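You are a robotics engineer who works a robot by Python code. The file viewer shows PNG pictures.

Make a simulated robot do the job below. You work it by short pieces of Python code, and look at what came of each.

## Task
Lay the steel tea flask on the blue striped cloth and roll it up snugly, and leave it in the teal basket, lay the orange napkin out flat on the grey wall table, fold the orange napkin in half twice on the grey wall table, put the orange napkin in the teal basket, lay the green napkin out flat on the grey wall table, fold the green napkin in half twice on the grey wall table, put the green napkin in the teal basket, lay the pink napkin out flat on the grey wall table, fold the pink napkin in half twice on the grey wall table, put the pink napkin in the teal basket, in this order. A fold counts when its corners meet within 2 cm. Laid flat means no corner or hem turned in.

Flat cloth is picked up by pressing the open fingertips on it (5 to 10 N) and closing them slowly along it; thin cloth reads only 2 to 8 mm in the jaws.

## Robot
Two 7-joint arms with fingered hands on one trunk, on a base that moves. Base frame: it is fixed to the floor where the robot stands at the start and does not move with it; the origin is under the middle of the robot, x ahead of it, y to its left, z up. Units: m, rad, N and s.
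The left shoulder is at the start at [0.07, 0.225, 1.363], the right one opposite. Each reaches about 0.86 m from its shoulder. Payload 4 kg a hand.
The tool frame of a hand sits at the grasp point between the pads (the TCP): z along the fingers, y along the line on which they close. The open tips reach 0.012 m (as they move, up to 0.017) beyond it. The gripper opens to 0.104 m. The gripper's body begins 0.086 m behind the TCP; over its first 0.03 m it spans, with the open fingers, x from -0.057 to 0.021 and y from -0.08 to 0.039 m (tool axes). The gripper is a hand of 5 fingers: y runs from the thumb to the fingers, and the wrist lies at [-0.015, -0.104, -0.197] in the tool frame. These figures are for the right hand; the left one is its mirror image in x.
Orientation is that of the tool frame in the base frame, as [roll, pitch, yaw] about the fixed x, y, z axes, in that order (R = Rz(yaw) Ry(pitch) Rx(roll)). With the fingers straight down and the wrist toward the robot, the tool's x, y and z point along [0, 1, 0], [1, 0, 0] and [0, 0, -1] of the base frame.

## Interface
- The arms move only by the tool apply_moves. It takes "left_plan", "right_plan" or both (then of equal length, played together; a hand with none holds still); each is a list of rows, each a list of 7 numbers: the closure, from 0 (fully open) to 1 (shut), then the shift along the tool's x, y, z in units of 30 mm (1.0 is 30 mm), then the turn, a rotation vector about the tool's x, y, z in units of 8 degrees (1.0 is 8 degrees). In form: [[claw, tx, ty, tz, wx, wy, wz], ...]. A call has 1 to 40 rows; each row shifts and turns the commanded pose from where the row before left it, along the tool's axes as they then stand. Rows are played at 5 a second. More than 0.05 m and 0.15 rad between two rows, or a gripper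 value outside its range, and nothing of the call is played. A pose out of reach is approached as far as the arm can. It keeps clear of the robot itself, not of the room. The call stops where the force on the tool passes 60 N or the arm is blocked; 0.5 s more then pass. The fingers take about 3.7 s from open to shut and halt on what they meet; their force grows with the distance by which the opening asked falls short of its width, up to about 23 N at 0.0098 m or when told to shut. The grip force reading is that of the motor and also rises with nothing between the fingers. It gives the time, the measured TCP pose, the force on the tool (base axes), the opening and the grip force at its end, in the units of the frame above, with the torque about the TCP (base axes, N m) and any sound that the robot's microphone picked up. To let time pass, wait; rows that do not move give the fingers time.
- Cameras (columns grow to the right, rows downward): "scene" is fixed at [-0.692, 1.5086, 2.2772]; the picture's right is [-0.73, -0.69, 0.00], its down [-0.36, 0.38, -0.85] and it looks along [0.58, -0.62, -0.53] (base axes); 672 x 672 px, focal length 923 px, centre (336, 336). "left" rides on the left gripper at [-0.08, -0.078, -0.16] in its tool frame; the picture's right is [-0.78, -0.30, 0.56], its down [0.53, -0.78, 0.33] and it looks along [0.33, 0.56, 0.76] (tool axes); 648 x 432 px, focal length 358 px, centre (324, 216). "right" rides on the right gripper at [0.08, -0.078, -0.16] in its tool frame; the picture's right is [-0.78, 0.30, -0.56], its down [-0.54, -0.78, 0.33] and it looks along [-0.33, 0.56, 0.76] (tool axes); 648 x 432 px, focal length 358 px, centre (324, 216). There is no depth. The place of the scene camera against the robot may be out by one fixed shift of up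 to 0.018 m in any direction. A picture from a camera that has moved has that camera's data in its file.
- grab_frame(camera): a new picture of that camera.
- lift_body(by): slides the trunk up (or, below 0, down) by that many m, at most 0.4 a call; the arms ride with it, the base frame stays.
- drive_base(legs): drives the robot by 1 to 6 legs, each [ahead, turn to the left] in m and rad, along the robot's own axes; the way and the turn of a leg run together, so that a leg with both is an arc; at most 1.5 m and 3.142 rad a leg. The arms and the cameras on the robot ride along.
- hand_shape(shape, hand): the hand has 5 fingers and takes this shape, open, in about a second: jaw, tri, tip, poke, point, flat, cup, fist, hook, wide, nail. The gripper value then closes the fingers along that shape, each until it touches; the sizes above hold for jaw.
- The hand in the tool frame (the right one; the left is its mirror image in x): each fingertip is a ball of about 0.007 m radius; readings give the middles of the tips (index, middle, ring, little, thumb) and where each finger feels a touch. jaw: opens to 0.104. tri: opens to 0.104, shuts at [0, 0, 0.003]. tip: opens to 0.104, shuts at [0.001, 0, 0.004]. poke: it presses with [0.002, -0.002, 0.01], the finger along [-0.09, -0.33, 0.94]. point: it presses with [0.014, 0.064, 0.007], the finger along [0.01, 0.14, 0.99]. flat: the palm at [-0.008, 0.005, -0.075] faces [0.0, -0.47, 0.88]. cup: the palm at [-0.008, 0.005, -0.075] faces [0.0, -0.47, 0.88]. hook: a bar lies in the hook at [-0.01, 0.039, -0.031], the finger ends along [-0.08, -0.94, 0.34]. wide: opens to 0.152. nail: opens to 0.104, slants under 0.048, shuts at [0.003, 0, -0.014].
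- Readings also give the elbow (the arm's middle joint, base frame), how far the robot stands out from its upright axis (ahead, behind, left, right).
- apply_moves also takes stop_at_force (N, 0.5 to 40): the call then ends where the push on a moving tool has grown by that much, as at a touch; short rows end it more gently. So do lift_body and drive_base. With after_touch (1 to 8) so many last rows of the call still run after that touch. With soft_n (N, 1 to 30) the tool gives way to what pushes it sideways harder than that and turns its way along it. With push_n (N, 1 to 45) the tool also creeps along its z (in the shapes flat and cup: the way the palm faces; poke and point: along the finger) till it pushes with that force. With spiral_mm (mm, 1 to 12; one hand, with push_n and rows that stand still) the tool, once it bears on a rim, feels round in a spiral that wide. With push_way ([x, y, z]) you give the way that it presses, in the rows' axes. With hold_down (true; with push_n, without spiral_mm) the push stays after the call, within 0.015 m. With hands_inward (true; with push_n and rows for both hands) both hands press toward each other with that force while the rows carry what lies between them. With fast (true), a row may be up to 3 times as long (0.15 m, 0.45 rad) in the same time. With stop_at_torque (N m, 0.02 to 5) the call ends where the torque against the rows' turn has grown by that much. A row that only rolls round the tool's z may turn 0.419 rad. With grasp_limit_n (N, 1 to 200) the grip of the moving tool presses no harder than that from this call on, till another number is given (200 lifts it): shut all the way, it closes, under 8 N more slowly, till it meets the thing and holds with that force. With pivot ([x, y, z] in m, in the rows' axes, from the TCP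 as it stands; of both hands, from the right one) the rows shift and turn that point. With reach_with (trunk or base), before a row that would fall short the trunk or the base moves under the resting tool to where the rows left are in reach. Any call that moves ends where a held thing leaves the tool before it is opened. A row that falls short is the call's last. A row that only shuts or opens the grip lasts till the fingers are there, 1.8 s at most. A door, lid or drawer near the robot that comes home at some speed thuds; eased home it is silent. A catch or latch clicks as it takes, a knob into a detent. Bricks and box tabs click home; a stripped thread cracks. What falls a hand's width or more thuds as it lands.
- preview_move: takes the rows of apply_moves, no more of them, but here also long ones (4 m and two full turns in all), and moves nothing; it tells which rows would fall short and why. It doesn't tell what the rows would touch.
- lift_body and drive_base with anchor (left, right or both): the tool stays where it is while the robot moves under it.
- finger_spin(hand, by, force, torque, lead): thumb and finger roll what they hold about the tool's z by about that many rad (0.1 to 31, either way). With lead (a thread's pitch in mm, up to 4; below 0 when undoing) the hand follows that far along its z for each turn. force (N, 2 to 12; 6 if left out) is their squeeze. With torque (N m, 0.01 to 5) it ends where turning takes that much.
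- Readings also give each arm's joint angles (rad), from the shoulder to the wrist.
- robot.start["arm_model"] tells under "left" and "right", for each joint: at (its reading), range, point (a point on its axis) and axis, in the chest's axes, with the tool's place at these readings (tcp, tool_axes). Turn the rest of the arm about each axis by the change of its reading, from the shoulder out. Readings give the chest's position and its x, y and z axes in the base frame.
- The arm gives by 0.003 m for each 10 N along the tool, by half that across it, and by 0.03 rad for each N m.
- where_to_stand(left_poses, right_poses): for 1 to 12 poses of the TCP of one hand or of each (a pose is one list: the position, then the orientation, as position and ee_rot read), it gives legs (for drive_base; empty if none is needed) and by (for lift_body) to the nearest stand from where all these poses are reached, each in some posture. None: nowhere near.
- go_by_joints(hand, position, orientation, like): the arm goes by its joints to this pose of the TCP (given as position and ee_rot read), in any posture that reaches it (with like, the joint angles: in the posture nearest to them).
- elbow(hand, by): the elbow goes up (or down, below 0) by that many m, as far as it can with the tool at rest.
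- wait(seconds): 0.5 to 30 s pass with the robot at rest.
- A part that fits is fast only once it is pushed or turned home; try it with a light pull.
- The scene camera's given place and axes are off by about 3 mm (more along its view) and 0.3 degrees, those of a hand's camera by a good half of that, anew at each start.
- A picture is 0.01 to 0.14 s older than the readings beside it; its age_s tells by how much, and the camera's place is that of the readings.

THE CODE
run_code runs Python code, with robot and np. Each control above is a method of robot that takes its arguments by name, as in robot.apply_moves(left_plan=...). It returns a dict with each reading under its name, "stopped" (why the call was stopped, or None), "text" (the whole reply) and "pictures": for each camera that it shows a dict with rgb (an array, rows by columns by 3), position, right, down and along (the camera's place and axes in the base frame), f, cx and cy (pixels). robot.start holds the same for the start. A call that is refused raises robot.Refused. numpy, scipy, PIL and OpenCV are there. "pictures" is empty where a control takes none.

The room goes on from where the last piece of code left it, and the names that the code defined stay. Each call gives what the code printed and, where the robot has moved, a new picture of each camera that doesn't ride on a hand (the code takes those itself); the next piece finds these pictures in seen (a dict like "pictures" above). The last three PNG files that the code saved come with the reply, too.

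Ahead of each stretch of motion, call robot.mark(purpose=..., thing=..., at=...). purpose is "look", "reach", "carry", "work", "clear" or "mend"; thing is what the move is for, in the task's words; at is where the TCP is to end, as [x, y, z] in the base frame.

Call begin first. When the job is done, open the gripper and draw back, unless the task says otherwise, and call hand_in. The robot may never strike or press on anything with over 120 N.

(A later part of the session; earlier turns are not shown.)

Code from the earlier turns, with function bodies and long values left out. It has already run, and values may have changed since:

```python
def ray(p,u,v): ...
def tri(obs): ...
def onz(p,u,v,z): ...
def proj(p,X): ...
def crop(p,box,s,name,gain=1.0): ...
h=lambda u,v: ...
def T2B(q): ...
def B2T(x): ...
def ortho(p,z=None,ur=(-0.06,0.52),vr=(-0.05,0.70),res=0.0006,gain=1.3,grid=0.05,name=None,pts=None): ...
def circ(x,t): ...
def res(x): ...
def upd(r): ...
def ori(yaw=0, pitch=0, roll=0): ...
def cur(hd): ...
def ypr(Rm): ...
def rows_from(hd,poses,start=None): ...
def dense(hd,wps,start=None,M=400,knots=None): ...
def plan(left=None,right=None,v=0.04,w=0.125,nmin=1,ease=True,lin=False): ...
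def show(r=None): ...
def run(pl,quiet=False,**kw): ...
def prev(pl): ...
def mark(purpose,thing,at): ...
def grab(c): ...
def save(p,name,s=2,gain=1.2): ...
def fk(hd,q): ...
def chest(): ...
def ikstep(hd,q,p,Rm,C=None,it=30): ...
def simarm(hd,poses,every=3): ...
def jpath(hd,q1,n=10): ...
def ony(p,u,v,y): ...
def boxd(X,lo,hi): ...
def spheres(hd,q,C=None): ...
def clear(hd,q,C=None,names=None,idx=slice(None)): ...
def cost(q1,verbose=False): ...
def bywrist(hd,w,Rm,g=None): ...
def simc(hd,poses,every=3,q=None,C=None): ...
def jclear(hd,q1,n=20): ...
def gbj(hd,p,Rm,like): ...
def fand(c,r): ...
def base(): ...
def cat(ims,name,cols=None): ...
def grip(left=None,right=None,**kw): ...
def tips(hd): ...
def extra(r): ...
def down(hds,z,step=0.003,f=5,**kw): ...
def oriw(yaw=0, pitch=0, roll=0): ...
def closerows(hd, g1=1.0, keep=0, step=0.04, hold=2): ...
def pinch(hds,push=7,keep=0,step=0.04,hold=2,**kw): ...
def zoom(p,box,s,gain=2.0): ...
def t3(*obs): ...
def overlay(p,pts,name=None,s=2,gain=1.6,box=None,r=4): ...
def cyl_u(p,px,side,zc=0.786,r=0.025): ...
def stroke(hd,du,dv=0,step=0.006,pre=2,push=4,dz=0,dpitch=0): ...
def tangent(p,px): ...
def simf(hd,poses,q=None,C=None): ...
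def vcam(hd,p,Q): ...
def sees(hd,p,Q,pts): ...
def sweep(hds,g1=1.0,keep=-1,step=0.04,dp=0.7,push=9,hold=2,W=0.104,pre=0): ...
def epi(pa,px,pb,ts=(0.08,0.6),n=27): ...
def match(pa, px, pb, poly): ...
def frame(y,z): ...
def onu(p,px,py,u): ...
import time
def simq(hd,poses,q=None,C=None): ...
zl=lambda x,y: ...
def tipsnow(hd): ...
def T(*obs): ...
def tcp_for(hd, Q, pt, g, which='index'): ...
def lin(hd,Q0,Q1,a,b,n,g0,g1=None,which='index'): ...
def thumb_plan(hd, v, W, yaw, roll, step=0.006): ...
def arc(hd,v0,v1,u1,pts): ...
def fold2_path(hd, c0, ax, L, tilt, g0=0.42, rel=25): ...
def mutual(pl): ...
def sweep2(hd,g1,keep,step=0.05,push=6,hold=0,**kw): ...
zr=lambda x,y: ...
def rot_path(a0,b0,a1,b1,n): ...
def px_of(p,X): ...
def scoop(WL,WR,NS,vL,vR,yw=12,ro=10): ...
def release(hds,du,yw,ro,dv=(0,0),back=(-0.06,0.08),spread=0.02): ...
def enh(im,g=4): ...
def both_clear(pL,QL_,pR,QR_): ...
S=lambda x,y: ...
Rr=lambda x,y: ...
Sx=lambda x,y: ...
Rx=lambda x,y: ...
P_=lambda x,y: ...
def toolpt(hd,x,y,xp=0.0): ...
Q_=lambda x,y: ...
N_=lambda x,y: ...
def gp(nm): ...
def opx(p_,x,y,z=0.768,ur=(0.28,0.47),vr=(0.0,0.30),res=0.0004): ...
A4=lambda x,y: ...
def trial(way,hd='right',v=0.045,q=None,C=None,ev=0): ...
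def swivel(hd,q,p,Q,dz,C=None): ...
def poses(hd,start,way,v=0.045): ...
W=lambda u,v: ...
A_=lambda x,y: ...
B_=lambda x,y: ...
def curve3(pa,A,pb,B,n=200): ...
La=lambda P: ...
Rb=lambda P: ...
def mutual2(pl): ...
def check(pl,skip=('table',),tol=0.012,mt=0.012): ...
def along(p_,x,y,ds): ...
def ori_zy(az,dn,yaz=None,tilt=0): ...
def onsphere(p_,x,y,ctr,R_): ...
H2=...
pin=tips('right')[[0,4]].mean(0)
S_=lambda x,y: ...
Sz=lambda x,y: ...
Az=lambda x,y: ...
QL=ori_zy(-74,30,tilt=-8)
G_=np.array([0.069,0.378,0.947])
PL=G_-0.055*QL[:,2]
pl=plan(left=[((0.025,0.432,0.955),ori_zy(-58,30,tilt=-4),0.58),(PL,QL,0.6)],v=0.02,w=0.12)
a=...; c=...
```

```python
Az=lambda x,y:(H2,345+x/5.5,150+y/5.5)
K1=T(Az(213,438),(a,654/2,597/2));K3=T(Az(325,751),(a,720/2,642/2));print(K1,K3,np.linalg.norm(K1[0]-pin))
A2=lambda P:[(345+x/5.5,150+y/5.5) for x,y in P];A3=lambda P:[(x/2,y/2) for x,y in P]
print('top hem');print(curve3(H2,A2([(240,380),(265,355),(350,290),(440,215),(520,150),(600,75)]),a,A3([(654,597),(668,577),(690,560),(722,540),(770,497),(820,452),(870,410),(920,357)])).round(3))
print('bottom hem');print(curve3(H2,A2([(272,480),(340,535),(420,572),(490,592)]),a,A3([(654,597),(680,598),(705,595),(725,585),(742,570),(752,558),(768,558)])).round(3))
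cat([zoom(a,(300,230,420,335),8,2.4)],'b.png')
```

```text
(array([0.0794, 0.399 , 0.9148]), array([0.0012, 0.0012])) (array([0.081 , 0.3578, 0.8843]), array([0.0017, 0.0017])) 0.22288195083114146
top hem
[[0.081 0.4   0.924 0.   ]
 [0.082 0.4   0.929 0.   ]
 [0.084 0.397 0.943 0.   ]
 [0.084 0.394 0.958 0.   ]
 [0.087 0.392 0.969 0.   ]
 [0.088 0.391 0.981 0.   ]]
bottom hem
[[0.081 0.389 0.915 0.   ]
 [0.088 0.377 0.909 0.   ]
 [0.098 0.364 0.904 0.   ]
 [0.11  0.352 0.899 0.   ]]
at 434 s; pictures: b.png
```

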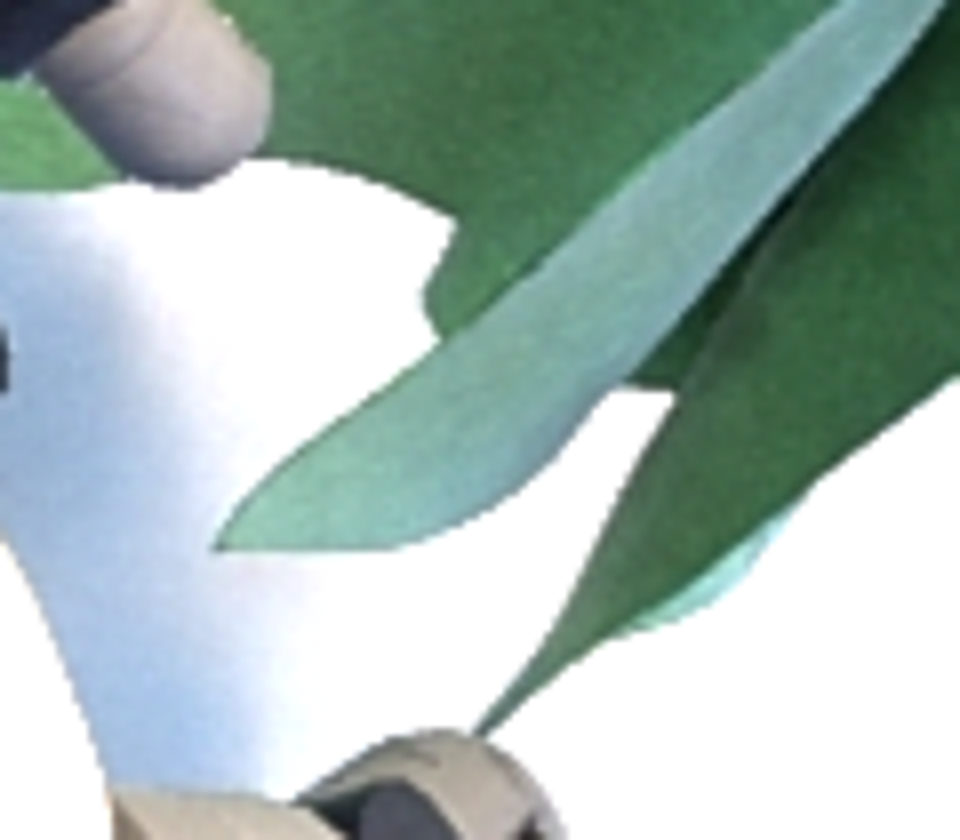

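```python
QL=ori_zy(-72,30,tilt=-5);G_=np.array([0.088,0.380,0.932])
pl=plan(left=[(G_-0.035*QL[:,2],QL,0.62),(G_,QL,0.66)],v=0.016,w=0.12)
mark('reach','green napkin',G_)
if check(pl) and prev(pl):
    r=run(pl);print(tips('left')[[0,4]])
    a=grab('left')
    cat([zoom(a,(270,170,500,380),4.5,2.0)],'b.png')
```

```text
left 6 err 0.0002 elb [-0.283  0.733  0.989] {} q [ 0.16  0.6  -0.71  2.06  0.13 -0.69  1.77] |q6|max 0.72
between arms 0.031
OK
6 rows: ['every row is in reach']
left p [0.0881 0.3794 0.9311] ypr [ 26.7  -7.7 -59.4] w 0.0367 gf 0.1 F [ 0.5 -0.4 -0.1] elb [-0.282  0.731  0.987] q [0.138, 0.592, -0.702, 2.075, 0.122, -0.7, 1.756]
right p [0.1402 0.3597 1.1295] ypr [-6.2 42.1  0.2] w 0.0 gf 8.3 F [ 1.4 -0.6  0.7] elb [-0.073  0.102  1.045] q [0.82, 0.089, -1.117, 2.054, -0.536, -1.806, 1.014]
stopped None clock 435.7 chest [-0.3959  0.3306  1.2636]
 err left [ 0.0001 -0.0006 -0.0009] 0.4
[[0.1123 0.3847 0.9272]
 [0.0647 0.3681 0.9323]]
at 436 s; pictures: scene, b.png
```

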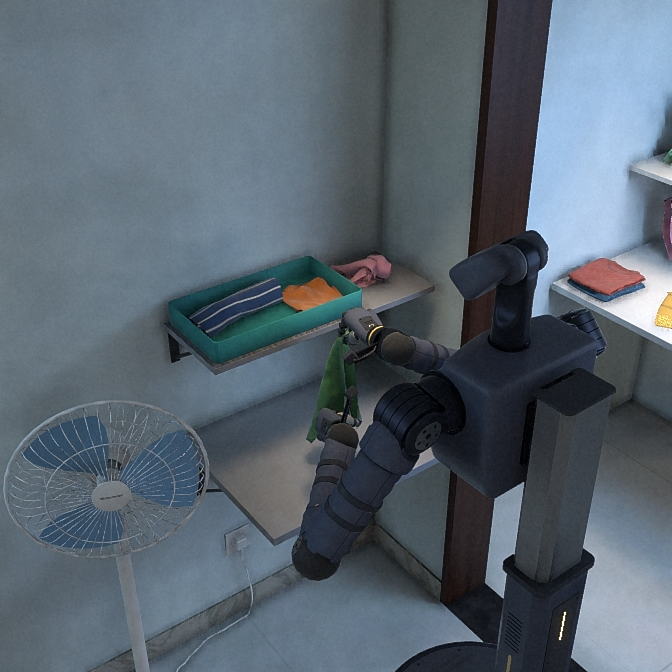

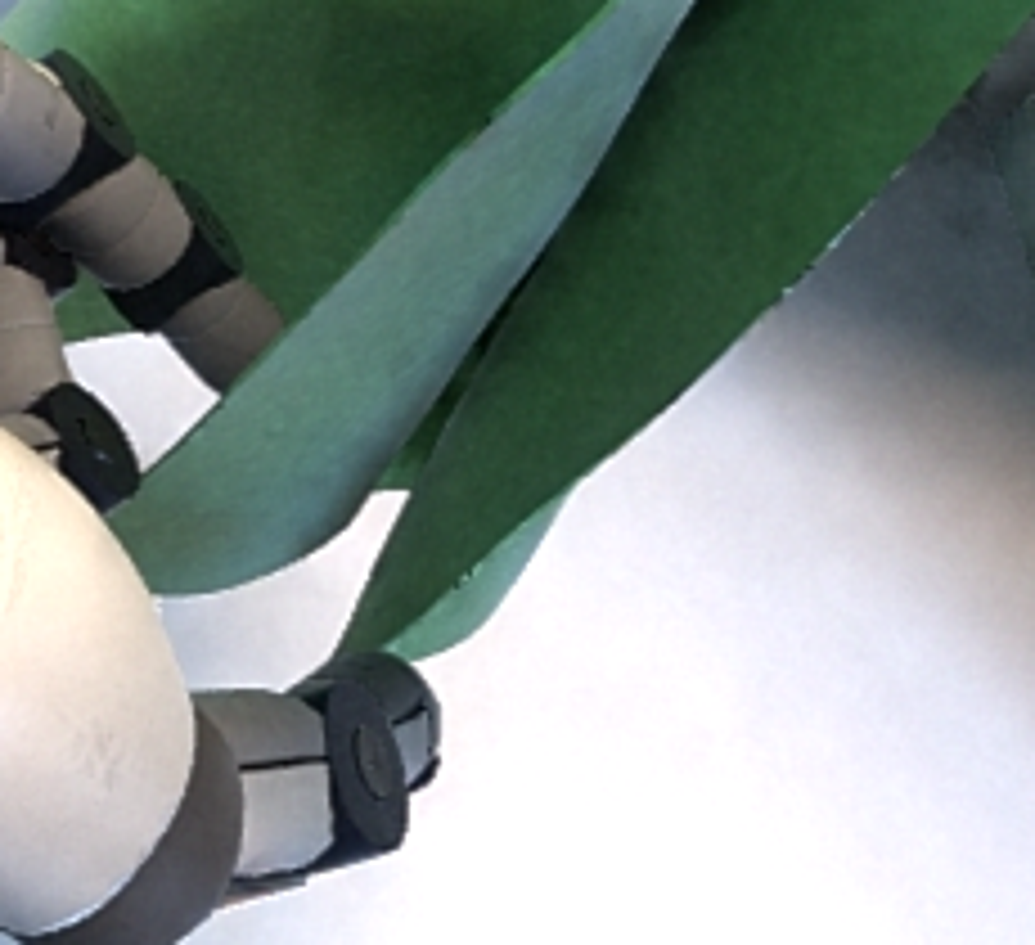

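```python
r=grip(left=[0.8,1,1],grasp_limit_n=8);print(tips('left')[[0,4]])
a=grab('left')
cat([zoom(a,(270,170,500,380),4.5,2.0)],'b.png')
```

```text
left p [0.0881 0.3797 0.9313] ypr [ 26.8  -7.7 -59.4] w 0.0 gf 8.0 F [ 0.8 -0.8 -0.3] elb [-0.282  0.731  0.987] q [0.136, 0.593, -0.702, 2.075, 0.124, -0.7, 1.756]
right p [0.1401 0.3597 1.1295] ypr [-6.2 42.1  0.2] w 0.0 gf 8.0 F [ 1.3 -0.7  0.6] elb [-0.073  0.102  1.045] q [0.82, 0.089, -1.117, 2.054, -0.536, -1.806, 1.014]
stopped None clock 438.2 chest [-0.396   0.3305  1.2636]
[[0.0921 0.3771 0.9305]
 [0.0814 0.3728 0.9298]]
at 439 s; pictures: scene, b.png
```

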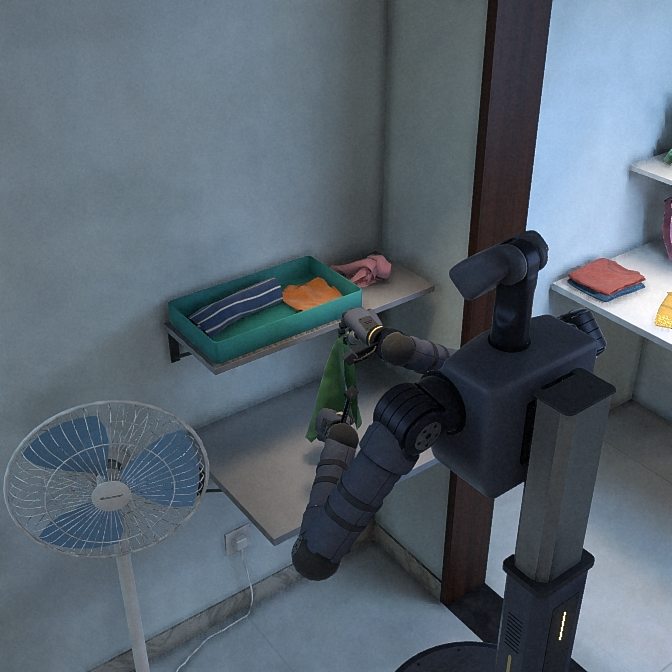

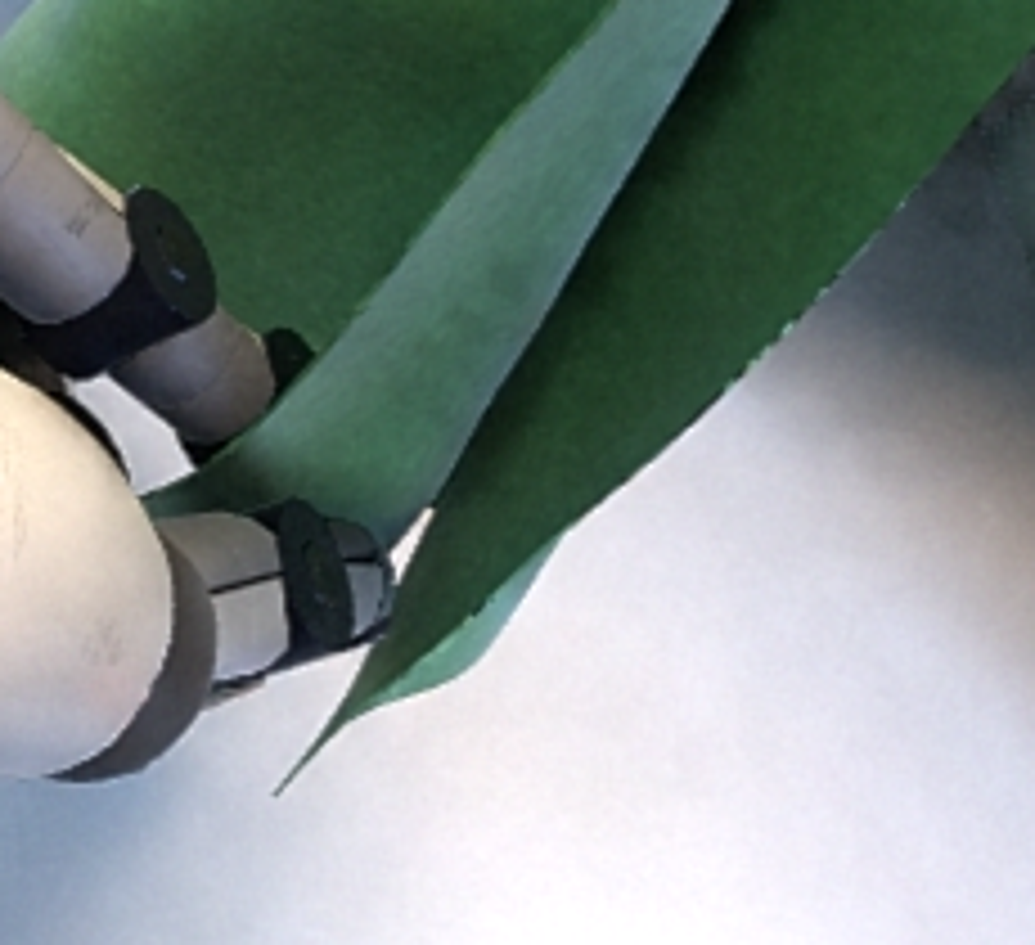

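```python
pl=plan(right=[((0.112,0.31,1.06),ori(0,32,8),1),((0.045,0.275,0.96),ori(5,12,18),1),((-0.05,0.262,0.865),ori(6,-6,24),1)],
        left=[((0.075,0.445,0.925),ori(18,-6,-46),1),((0.028,0.465,0.91),ori(8,-6,-30),1),((-0.05,0.466,0.865),ori(2,-6,-20),1)],v=0.024,w=0.12)
print(max(np.linalg.norm(l[0]-r_[0]) for l,r_ in zip(pl['left'],pl['right'])))
mark('work','green napkin',(-0.05,0.364,0.865))
if check(pl) and prev(pl):
    r=run(pl)
    time.sleep(1.5)
    a=grab('left');b=grab('right')
    save(a,'a.png',2,1.6);save(b,'b.png',2,1.6)
```

```text
0.20400000000000001
left 16 err 0.0002 elb [-0.279  0.823  1.077] {} q [ 0.29  0.98 -1.03  2.33  0.29 -1.06  1.39] |q6|max 1.06
right 16 err 0.0002 elb [-0.271 -0.116  1.025] {'shelf': 0.037, 'basket': 0.034} q [ 0.16  0.79 -0.88  2.29  0.33 -1.08  1.17] |q6|max 1.77
between arms 0.055
OK
16 rows: ['every row is in reach']
left p [-0.0507  0.4657  0.8648] ypr [  2.1  -5.5 -20.3] w 0.0 gf 8.0 F [ 0.5 -1.4 -0.1] elb [-0.277  0.825  1.078] q [0.265, 0.993, -1.031, 2.346, 0.253, -1.052, 1.41]
right p [-0.0505  0.2612  0.8651] ypr [ 6.  -6.3 23.9] w 0.0 gf 8.0 F [ 2.2 -0.1  1.1] elb [-0.268 -0.117  1.026] q [0.143, 0.799, -0.88, 2.307, 0.321, -1.091, 1.178]
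stopped None clock 443.6 chest [-0.3961  0.3303  1.2631]
 err left [-0.0007 -0.0003 -0.0002] 0.6
 err right [-0.0005 -0.0008  0.0001] 0.4
at 446 s; pictures: scene, a.png, b.png
```

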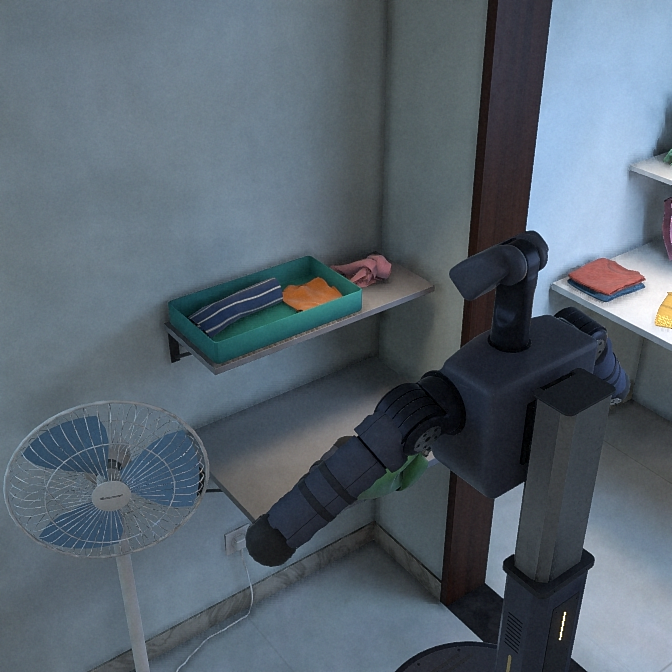

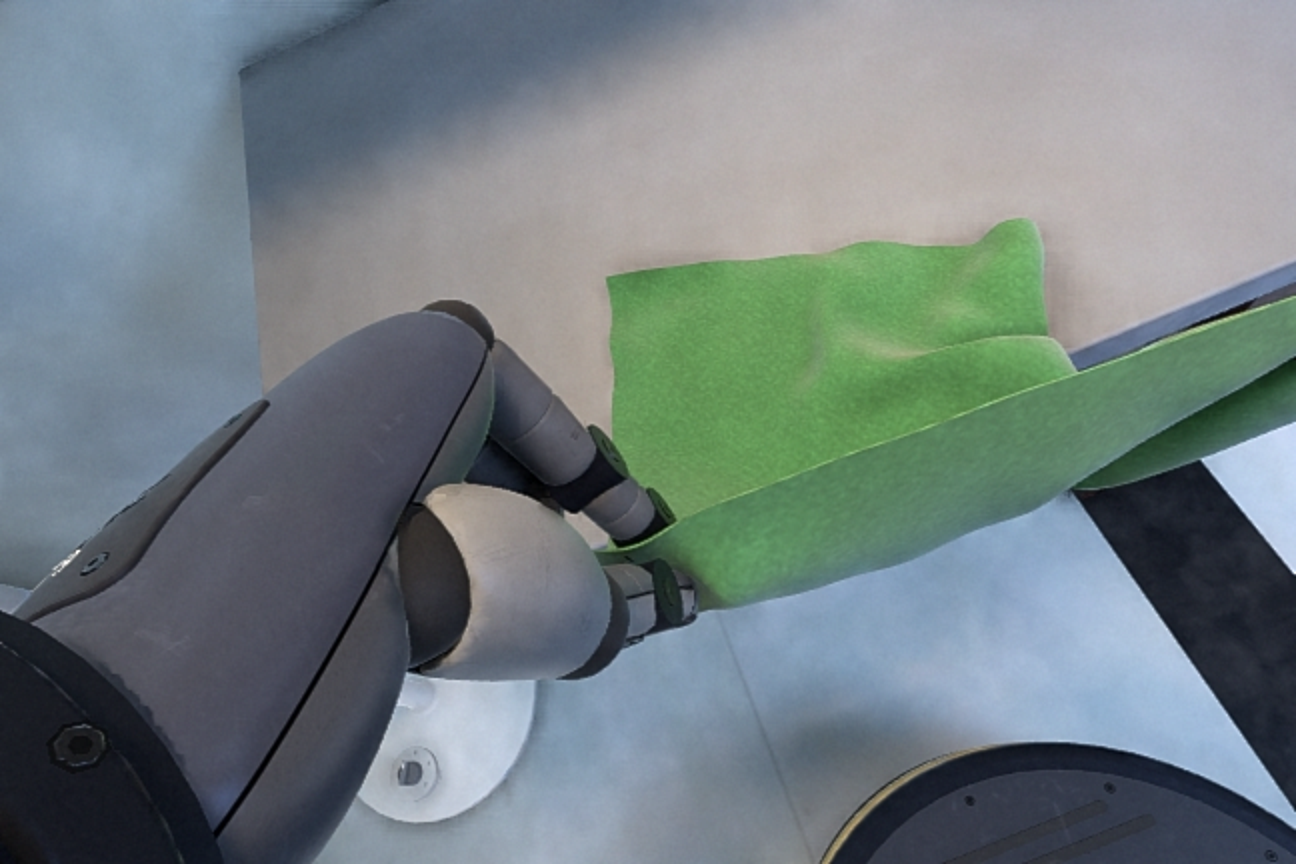

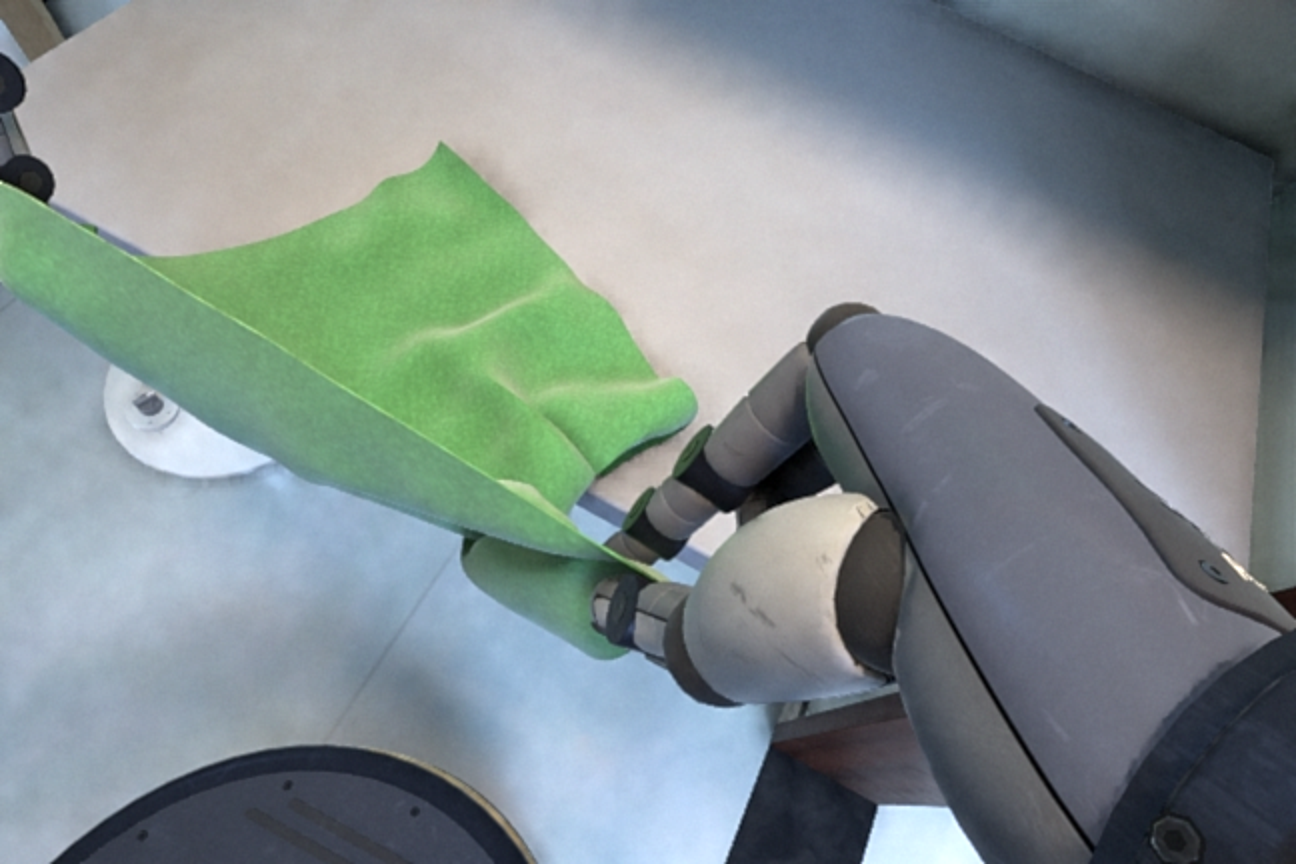

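```python
for pi,u_,z_ in [(-14,-0.04,1.0),(-20,-0.04,1.0),(-8,-0.03,1.0)]:
    pl=plan(right=[((u_,0.259,z_),ori(6,pi,24),1)],left=[((u_,0.467,z_),ori(2,pi,-20),1)],v=0.025)
    print(pi,u_);check(pl);prev(pl)
```

```text
-14 -0.04
left 7 err 0.0 elb [-0.217  0.829  1.122] {} q [ 0.67  1.   -0.86  2.47  0.93 -1.4   1.31] |q6|max 1.4
right 7 err 0.0 elb [-0.184 -0.108  1.056] {} q [ 0.53  0.76 -0.73  2.43  0.87 -1.52  1.2 ] |q6|max 1.52
between arms 0.137
OK
7 rows: ['every row is in reach']
-20 -0.04
left 7 err 0.0 elb [-0.206  0.826  1.124] {} q [ 0.72  0.98 -0.87  2.39  1.07 -1.42  1.25] |q6|max 1.42
right 7 err 0.0 elb [-0.171 -0.104  1.061] {} q [ 0.58  0.75 -0.73  2.36  1.   -1.55  1.16] |q6|max 1.55
between arms 0.137
OK
7 rows: ['every row is in reach']
-8 -0.03
left 7 err 0.0 elb [-0.223  0.829  1.116] {} q [ 0.62  1.   -0.86  2.5   0.78 -1.38  1.35] |q6|max 1.38
right 7 err 0.0 elb [-0.194 -0.11   1.051] {} q [ 0.48  0.77 -0.73  2.47  0.74 -1.48  1.21] |q6|max 1.48
between arms 0.137
OK
7 rows: ['every row is in reach']
at 451 s; pictures: scene
```

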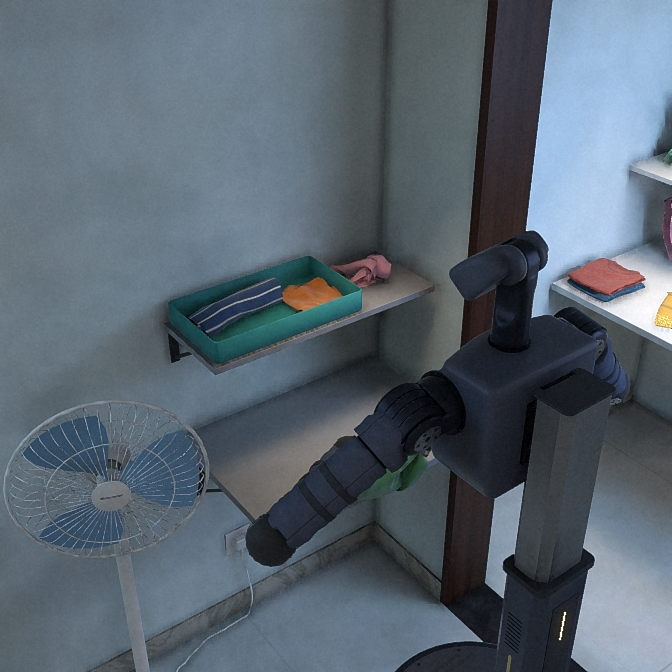

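```python
pl=plan(right=[((-0.052,0.260,1.008),ori(6,-21,24),1)],left=[((-0.052,0.467,1.008),ori(2,-21,-20),1)],v=0.025)
if check(pl) and prev(pl):
    r=run(pl,quiet=True)
    a=grab('left');b=grab('right')
    cat([zoom(a,(200,100,648,432),2,1.6),zoom(b,(0,100,448,432),2,1.6)],'a.png')
    pl=plan(right=[((-0.05,0.260,0.87),ori(6,-8,22),1)],left=[((-0.05,0.467,0.87),ori(2,-8,-18),1)],v=0.025)
    r=run(pl)
    time.sleep(1)
    a=grab('left');b=grab('right')
    cat([zoom(a,(200,100,648,432),2,1.6),zoom(b,(0,70,448,402),2,1.6)],'b.png')
```

```text
left 7 err 0.0 elb [-0.207  0.828  1.128] {} q [ 0.73  0.99 -0.85  2.43  1.11 -1.45  1.27] |q6|max 1.45
right 7 err 0.0 elb [-0.169 -0.103  1.062] {} q [ 0.59  0.74 -0.72  2.4   1.03 -1.58  1.19] |q6|max 1.58
between arms 0.137
OK
7 rows: ['every row is in reach']
left p [-0.0502  0.4671  0.8697] ypr [  2.4  -8.3 -18.1] w 0.0 gf 8.2 F [1.6 0.3 0.4] elb [-0.264  0.823  1.079] q [0.332, 0.977, -1.047, 2.349, 0.344, -1.133, 1.374]
right p [-0.0502  0.261   0.8695] ypr [ 5.8 -8.1 22.2] w 0.0 gf 8.2 F [-0.7 -0.7  1.1] elb [-0.257 -0.115  1.027] q [0.19, 0.789, -0.897, 2.313, 0.358, -1.157, 1.173]
stopped None clock 460.6 chest [-0.3961  0.3304  1.2635]
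 err left [-0.0002  0.0001 -0.0003] 0.4
 err right [-0.0002  0.001  -0.0005] 0.3
at 461 s; pictures: scene, a.png, b.png
```

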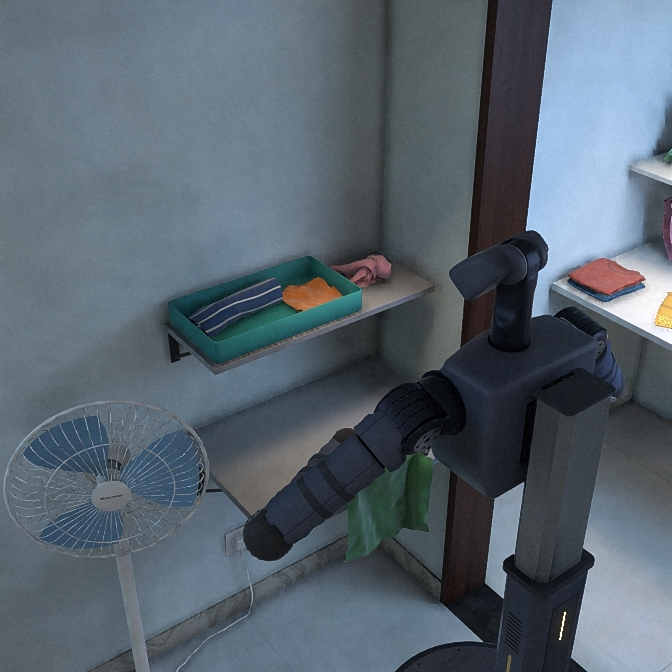

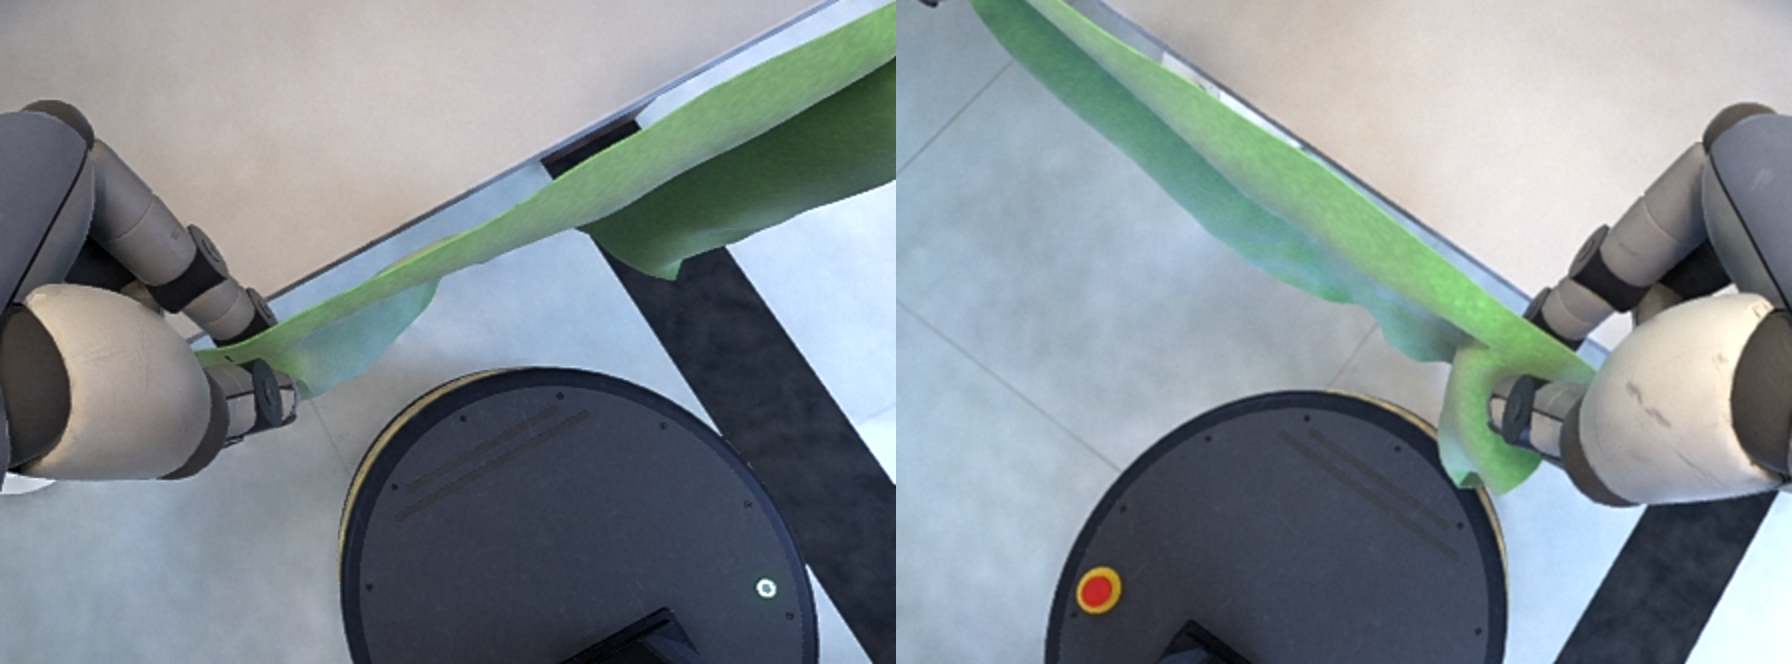

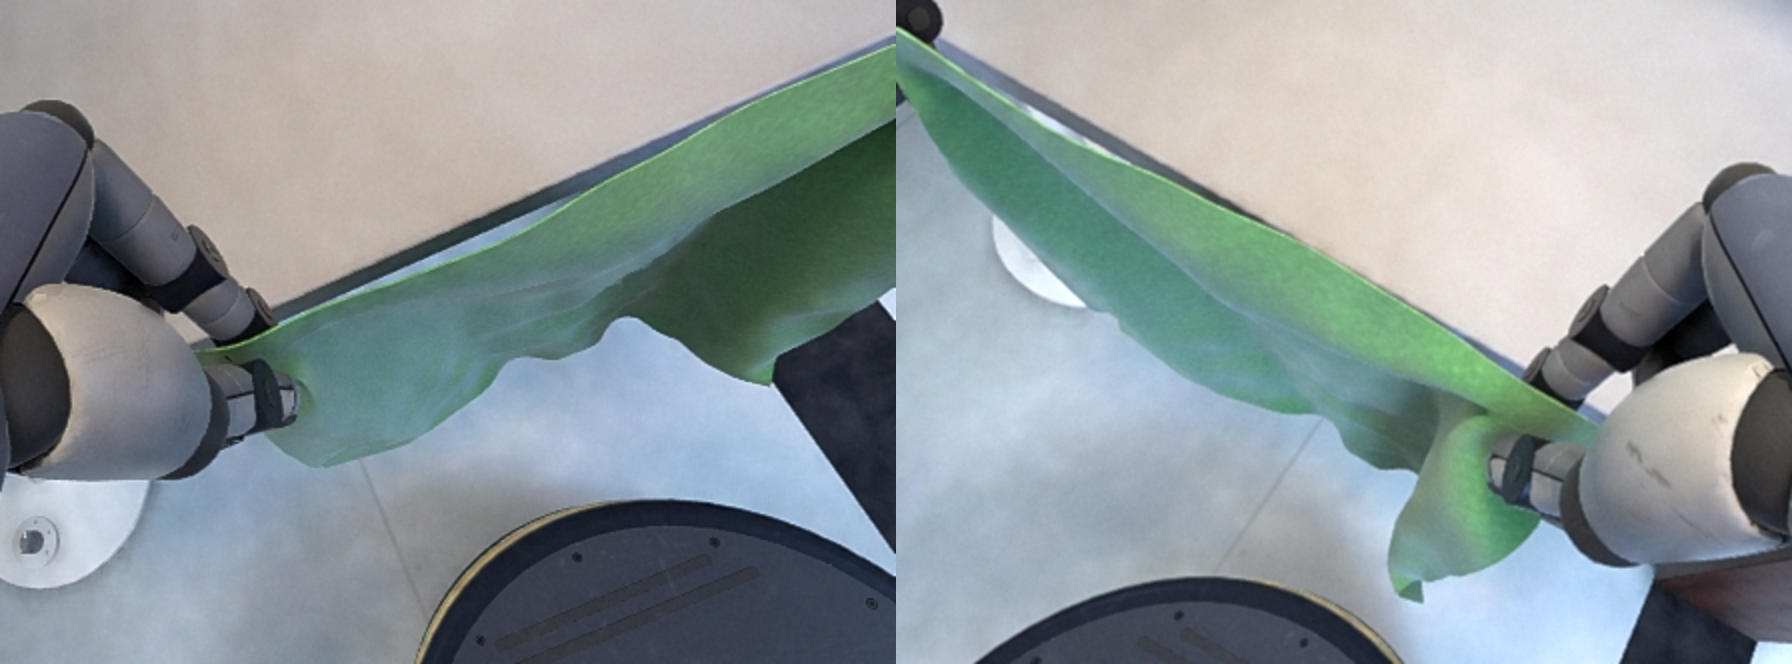

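```python
mark('work','green napkin',(0.245,0.364,0.79))
pl=plan(right=[((0.03,0.259,0.807),ori(4,-8,16),1),((0.14,0.259,0.793),ori(3,-9,14),1),((0.225,0.259,0.79),ori(2,-10,14),1)],
        left=[((0.03,0.468,0.807),ori(0,-8,-18),1),((0.14,0.468,0.793),ori(0,-9,-18),1),((0.225,0.468,0.79),ori(0,-10,-18),1)],v=0.02)
if check(pl) and prev(pl):
    r=run(pl)
    a=grab('left');b=grab('right')
    save(a,'a.png',2,1.4);save(b,'b.png',2,1.4)
```

```text
left 16 err 0.0 elb [-0.109  0.689  1.066] {'table': 0.008} q [ 0.84  0.45 -1.12  1.1   0.96 -0.79  0.62] |q6|max 1.11
right 16 err 0.0 elb [-0.1    0.025  1.038] {'table': 0.008} q [ 0.75  0.31 -0.93  1.12  0.67 -0.95  0.67] |q6|max 1.15
between arms 0.101
OK
16 rows: ['every row is in reach']
left p [0.2249 0.4673 0.7915] ypr [ -0.1  -9.8 -18. ] w 0.0 gf 8.2 F [-0.  -0.4  0. ] elb [-0.108  0.694  1.063] q [0.815, 0.463, -1.101, 1.143, 0.922, -0.805, 0.642]
right p [0.2249 0.2589 0.7911] ypr [ 1.9 -9.8 14.1] w 0.0 gf 7.6 F [-0.1 -0.4  0. ] elb [-0.098  0.02   1.036] q [0.731, 0.333, -0.935, 1.166, 0.658, -0.956, 0.696]
stopped None clock 464.5 chest [-0.3963  0.3304  1.2642]
 err left [-0.0001 -0.0007  0.0015] 0.2
 err right [-0.0001 -0.0001  0.0011] 0.3
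at 465 s; pictures: scene, a.png, b.png
```

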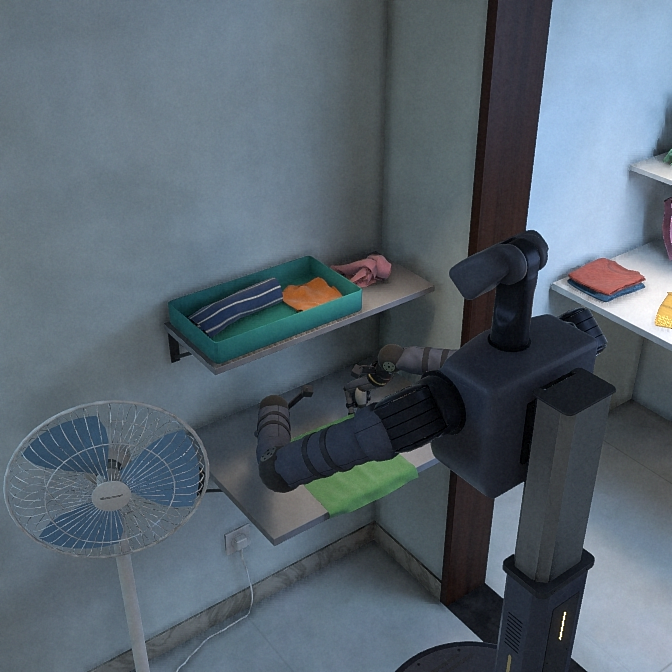

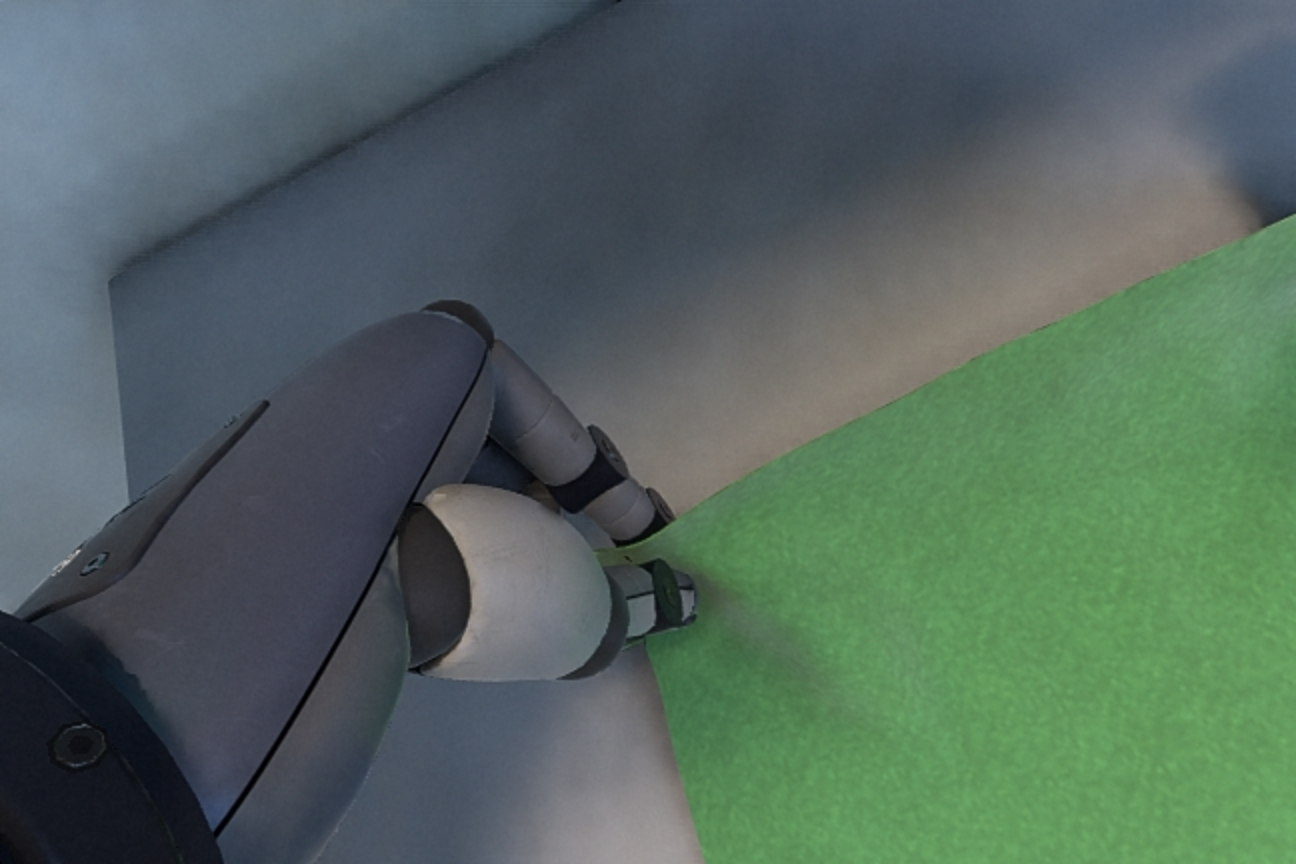

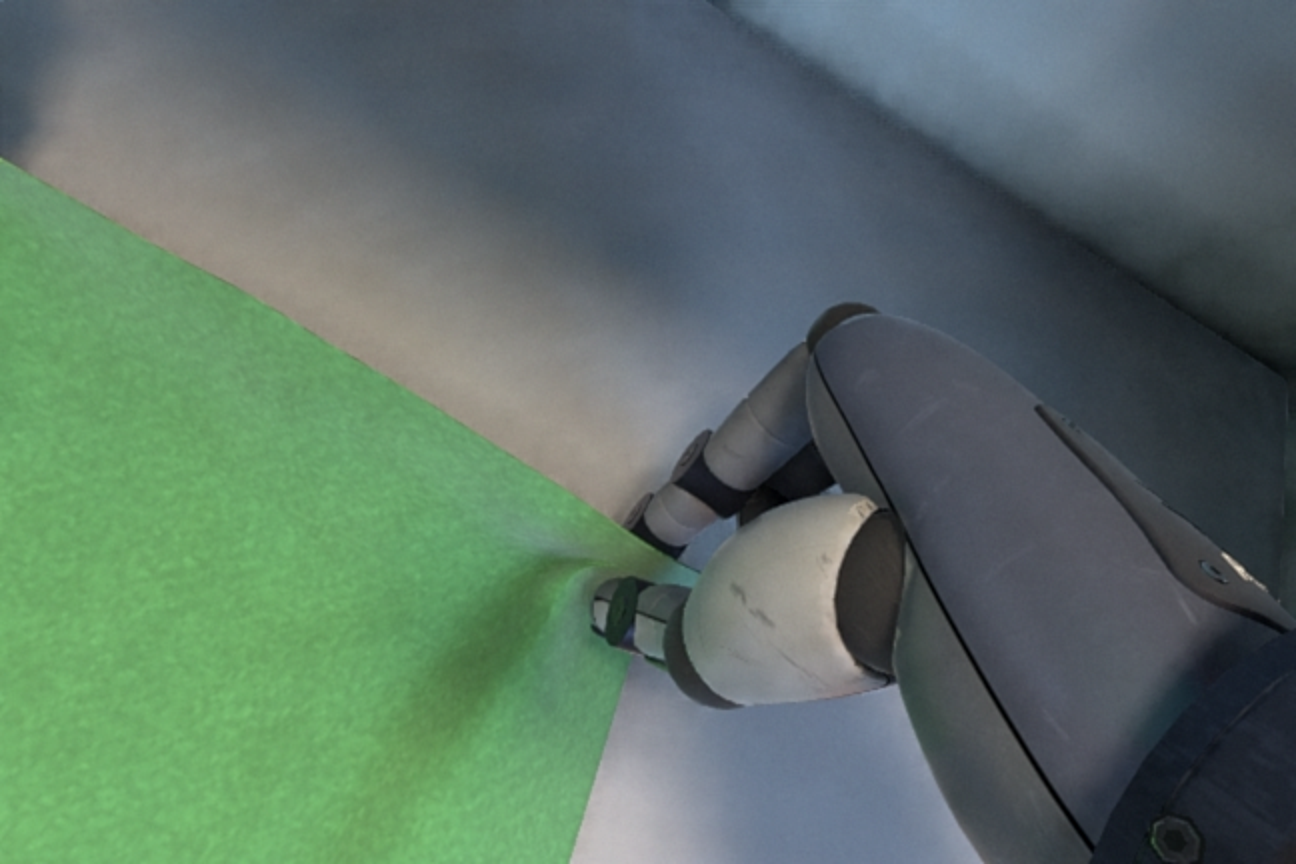

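```python
c=grab('scene')
cat([ortho(c,0.762,(-0.08,0.2),(0.15,0.56),0.0005,1.5,0.02),zoom(c,(290,440,440,530),6,1.5)],'c.png')
```

```text
at 465 s; pictures: c.png
```

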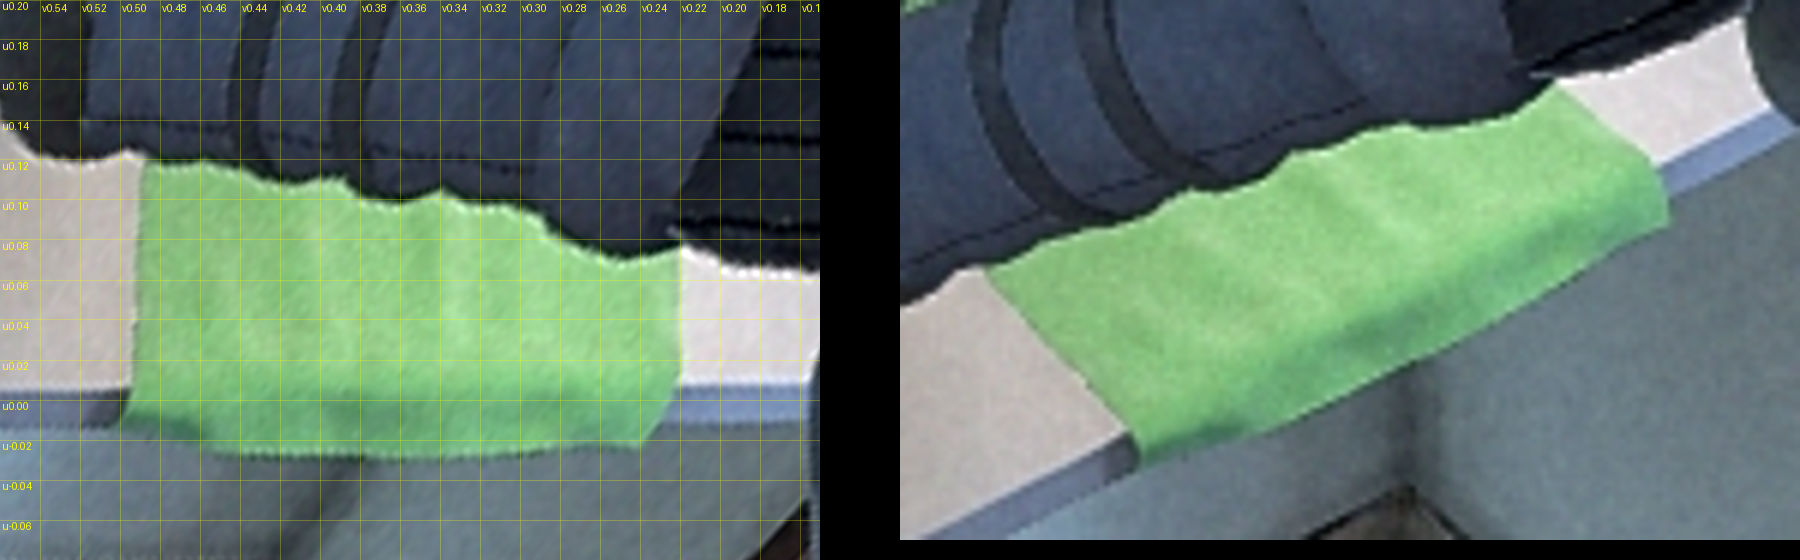

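```python
pl=plan(right=[((0.255,0.258,0.787),ori(2,-11,14),1),((0.272,0.257,0.777),ori(2,-12,14),1)],
        left=[((0.25,0.468,0.787),ori(0,-11,-16),1),((0.265,0.468,0.777),ori(-2,-12,-14),1)],v=0.012)
if check(pl):
    r=run(pl,quiet=True)
    pl=release(['left','right'],[0.001,0.001],2,14,back=(-0.11,0.10),spread=0.01)
    mark('clear','green napkin',pl['right'][-1][0])
    if check(pl):
        r=run(pl)
        a=grab('left');b=grab('right')
        cat([ortho(a,0.762,(-0.03,0.34),(0.17,0.55),0.0004,1.5,0.05),ortho(b,0.762,(-0.03,0.34),(0.17,0.55),0.0004,1.5,0.05)],'a.png')
        cat([zoom(a,(200,0,648,432),2,1.4),zoom(b,(0,0,448,432),2,1.4)],'b.png')
```

```text
left 6 err 0.0 elb [-0.074  0.628  1.08 ] {'shelf': 0.056, 'table': -0.007} q [ 0.94  0.25 -1.11  0.71  1.06 -0.79  0.34] |q6|max 0.8
right 6 err 0.0 elb [-0.065  0.078  1.066] {'shelf': 0.052, 'table': -0.007} q [ 0.89  0.15 -0.92  0.69  0.82 -0.85  0.42] |q6|max 0.94
between arms 0.093
OK
left 12 err 0.0002 elb [-0.138  0.755  1.092] {'shelf': 0.037, 'table': -0.01} q [ 0.84  0.68 -1.17  1.65  0.61 -0.97  1.01] |q6|max 0.97
right 12 err 0.0002 elb [-0.125 -0.037  1.045] {'shelf': 0.035, 'table': -0.009} q [ 0.7   0.52 -0.96  1.65  0.45 -1.13  0.97] |q6|max 1.13
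between arms 0.092
OK
left p [0.1835 0.4812 0.8743] ypr [ -2.   -0.1 -10.9] w 0.0507 gf 0.1 F [ 0.5  0.5 -1. ] elb [-0.139  0.757  1.084] q [0.803, 0.686, -1.121, 1.681, 0.592, -0.997, 0.998]
right p [0.1875 0.2453 0.8759] ypr [ 1.9 -0.3 11.3] w 0.0511 gf 0.0 F [2.2 0.8 0.7] elb [-0.127 -0.038  1.039] q [0.663, 0.518, -0.92, 1.679, 0.445, -1.154, 0.956]
stopped None clock 470.3 chest [-0.3949  0.3304  1.2631]
 err left [ 0.0003  0.001  -0.0008] 0.1
 err right [ 0.0004 -0.0016 -0.0001] 0.4
at 470 s; pictures: scene, a.png, b.png
```

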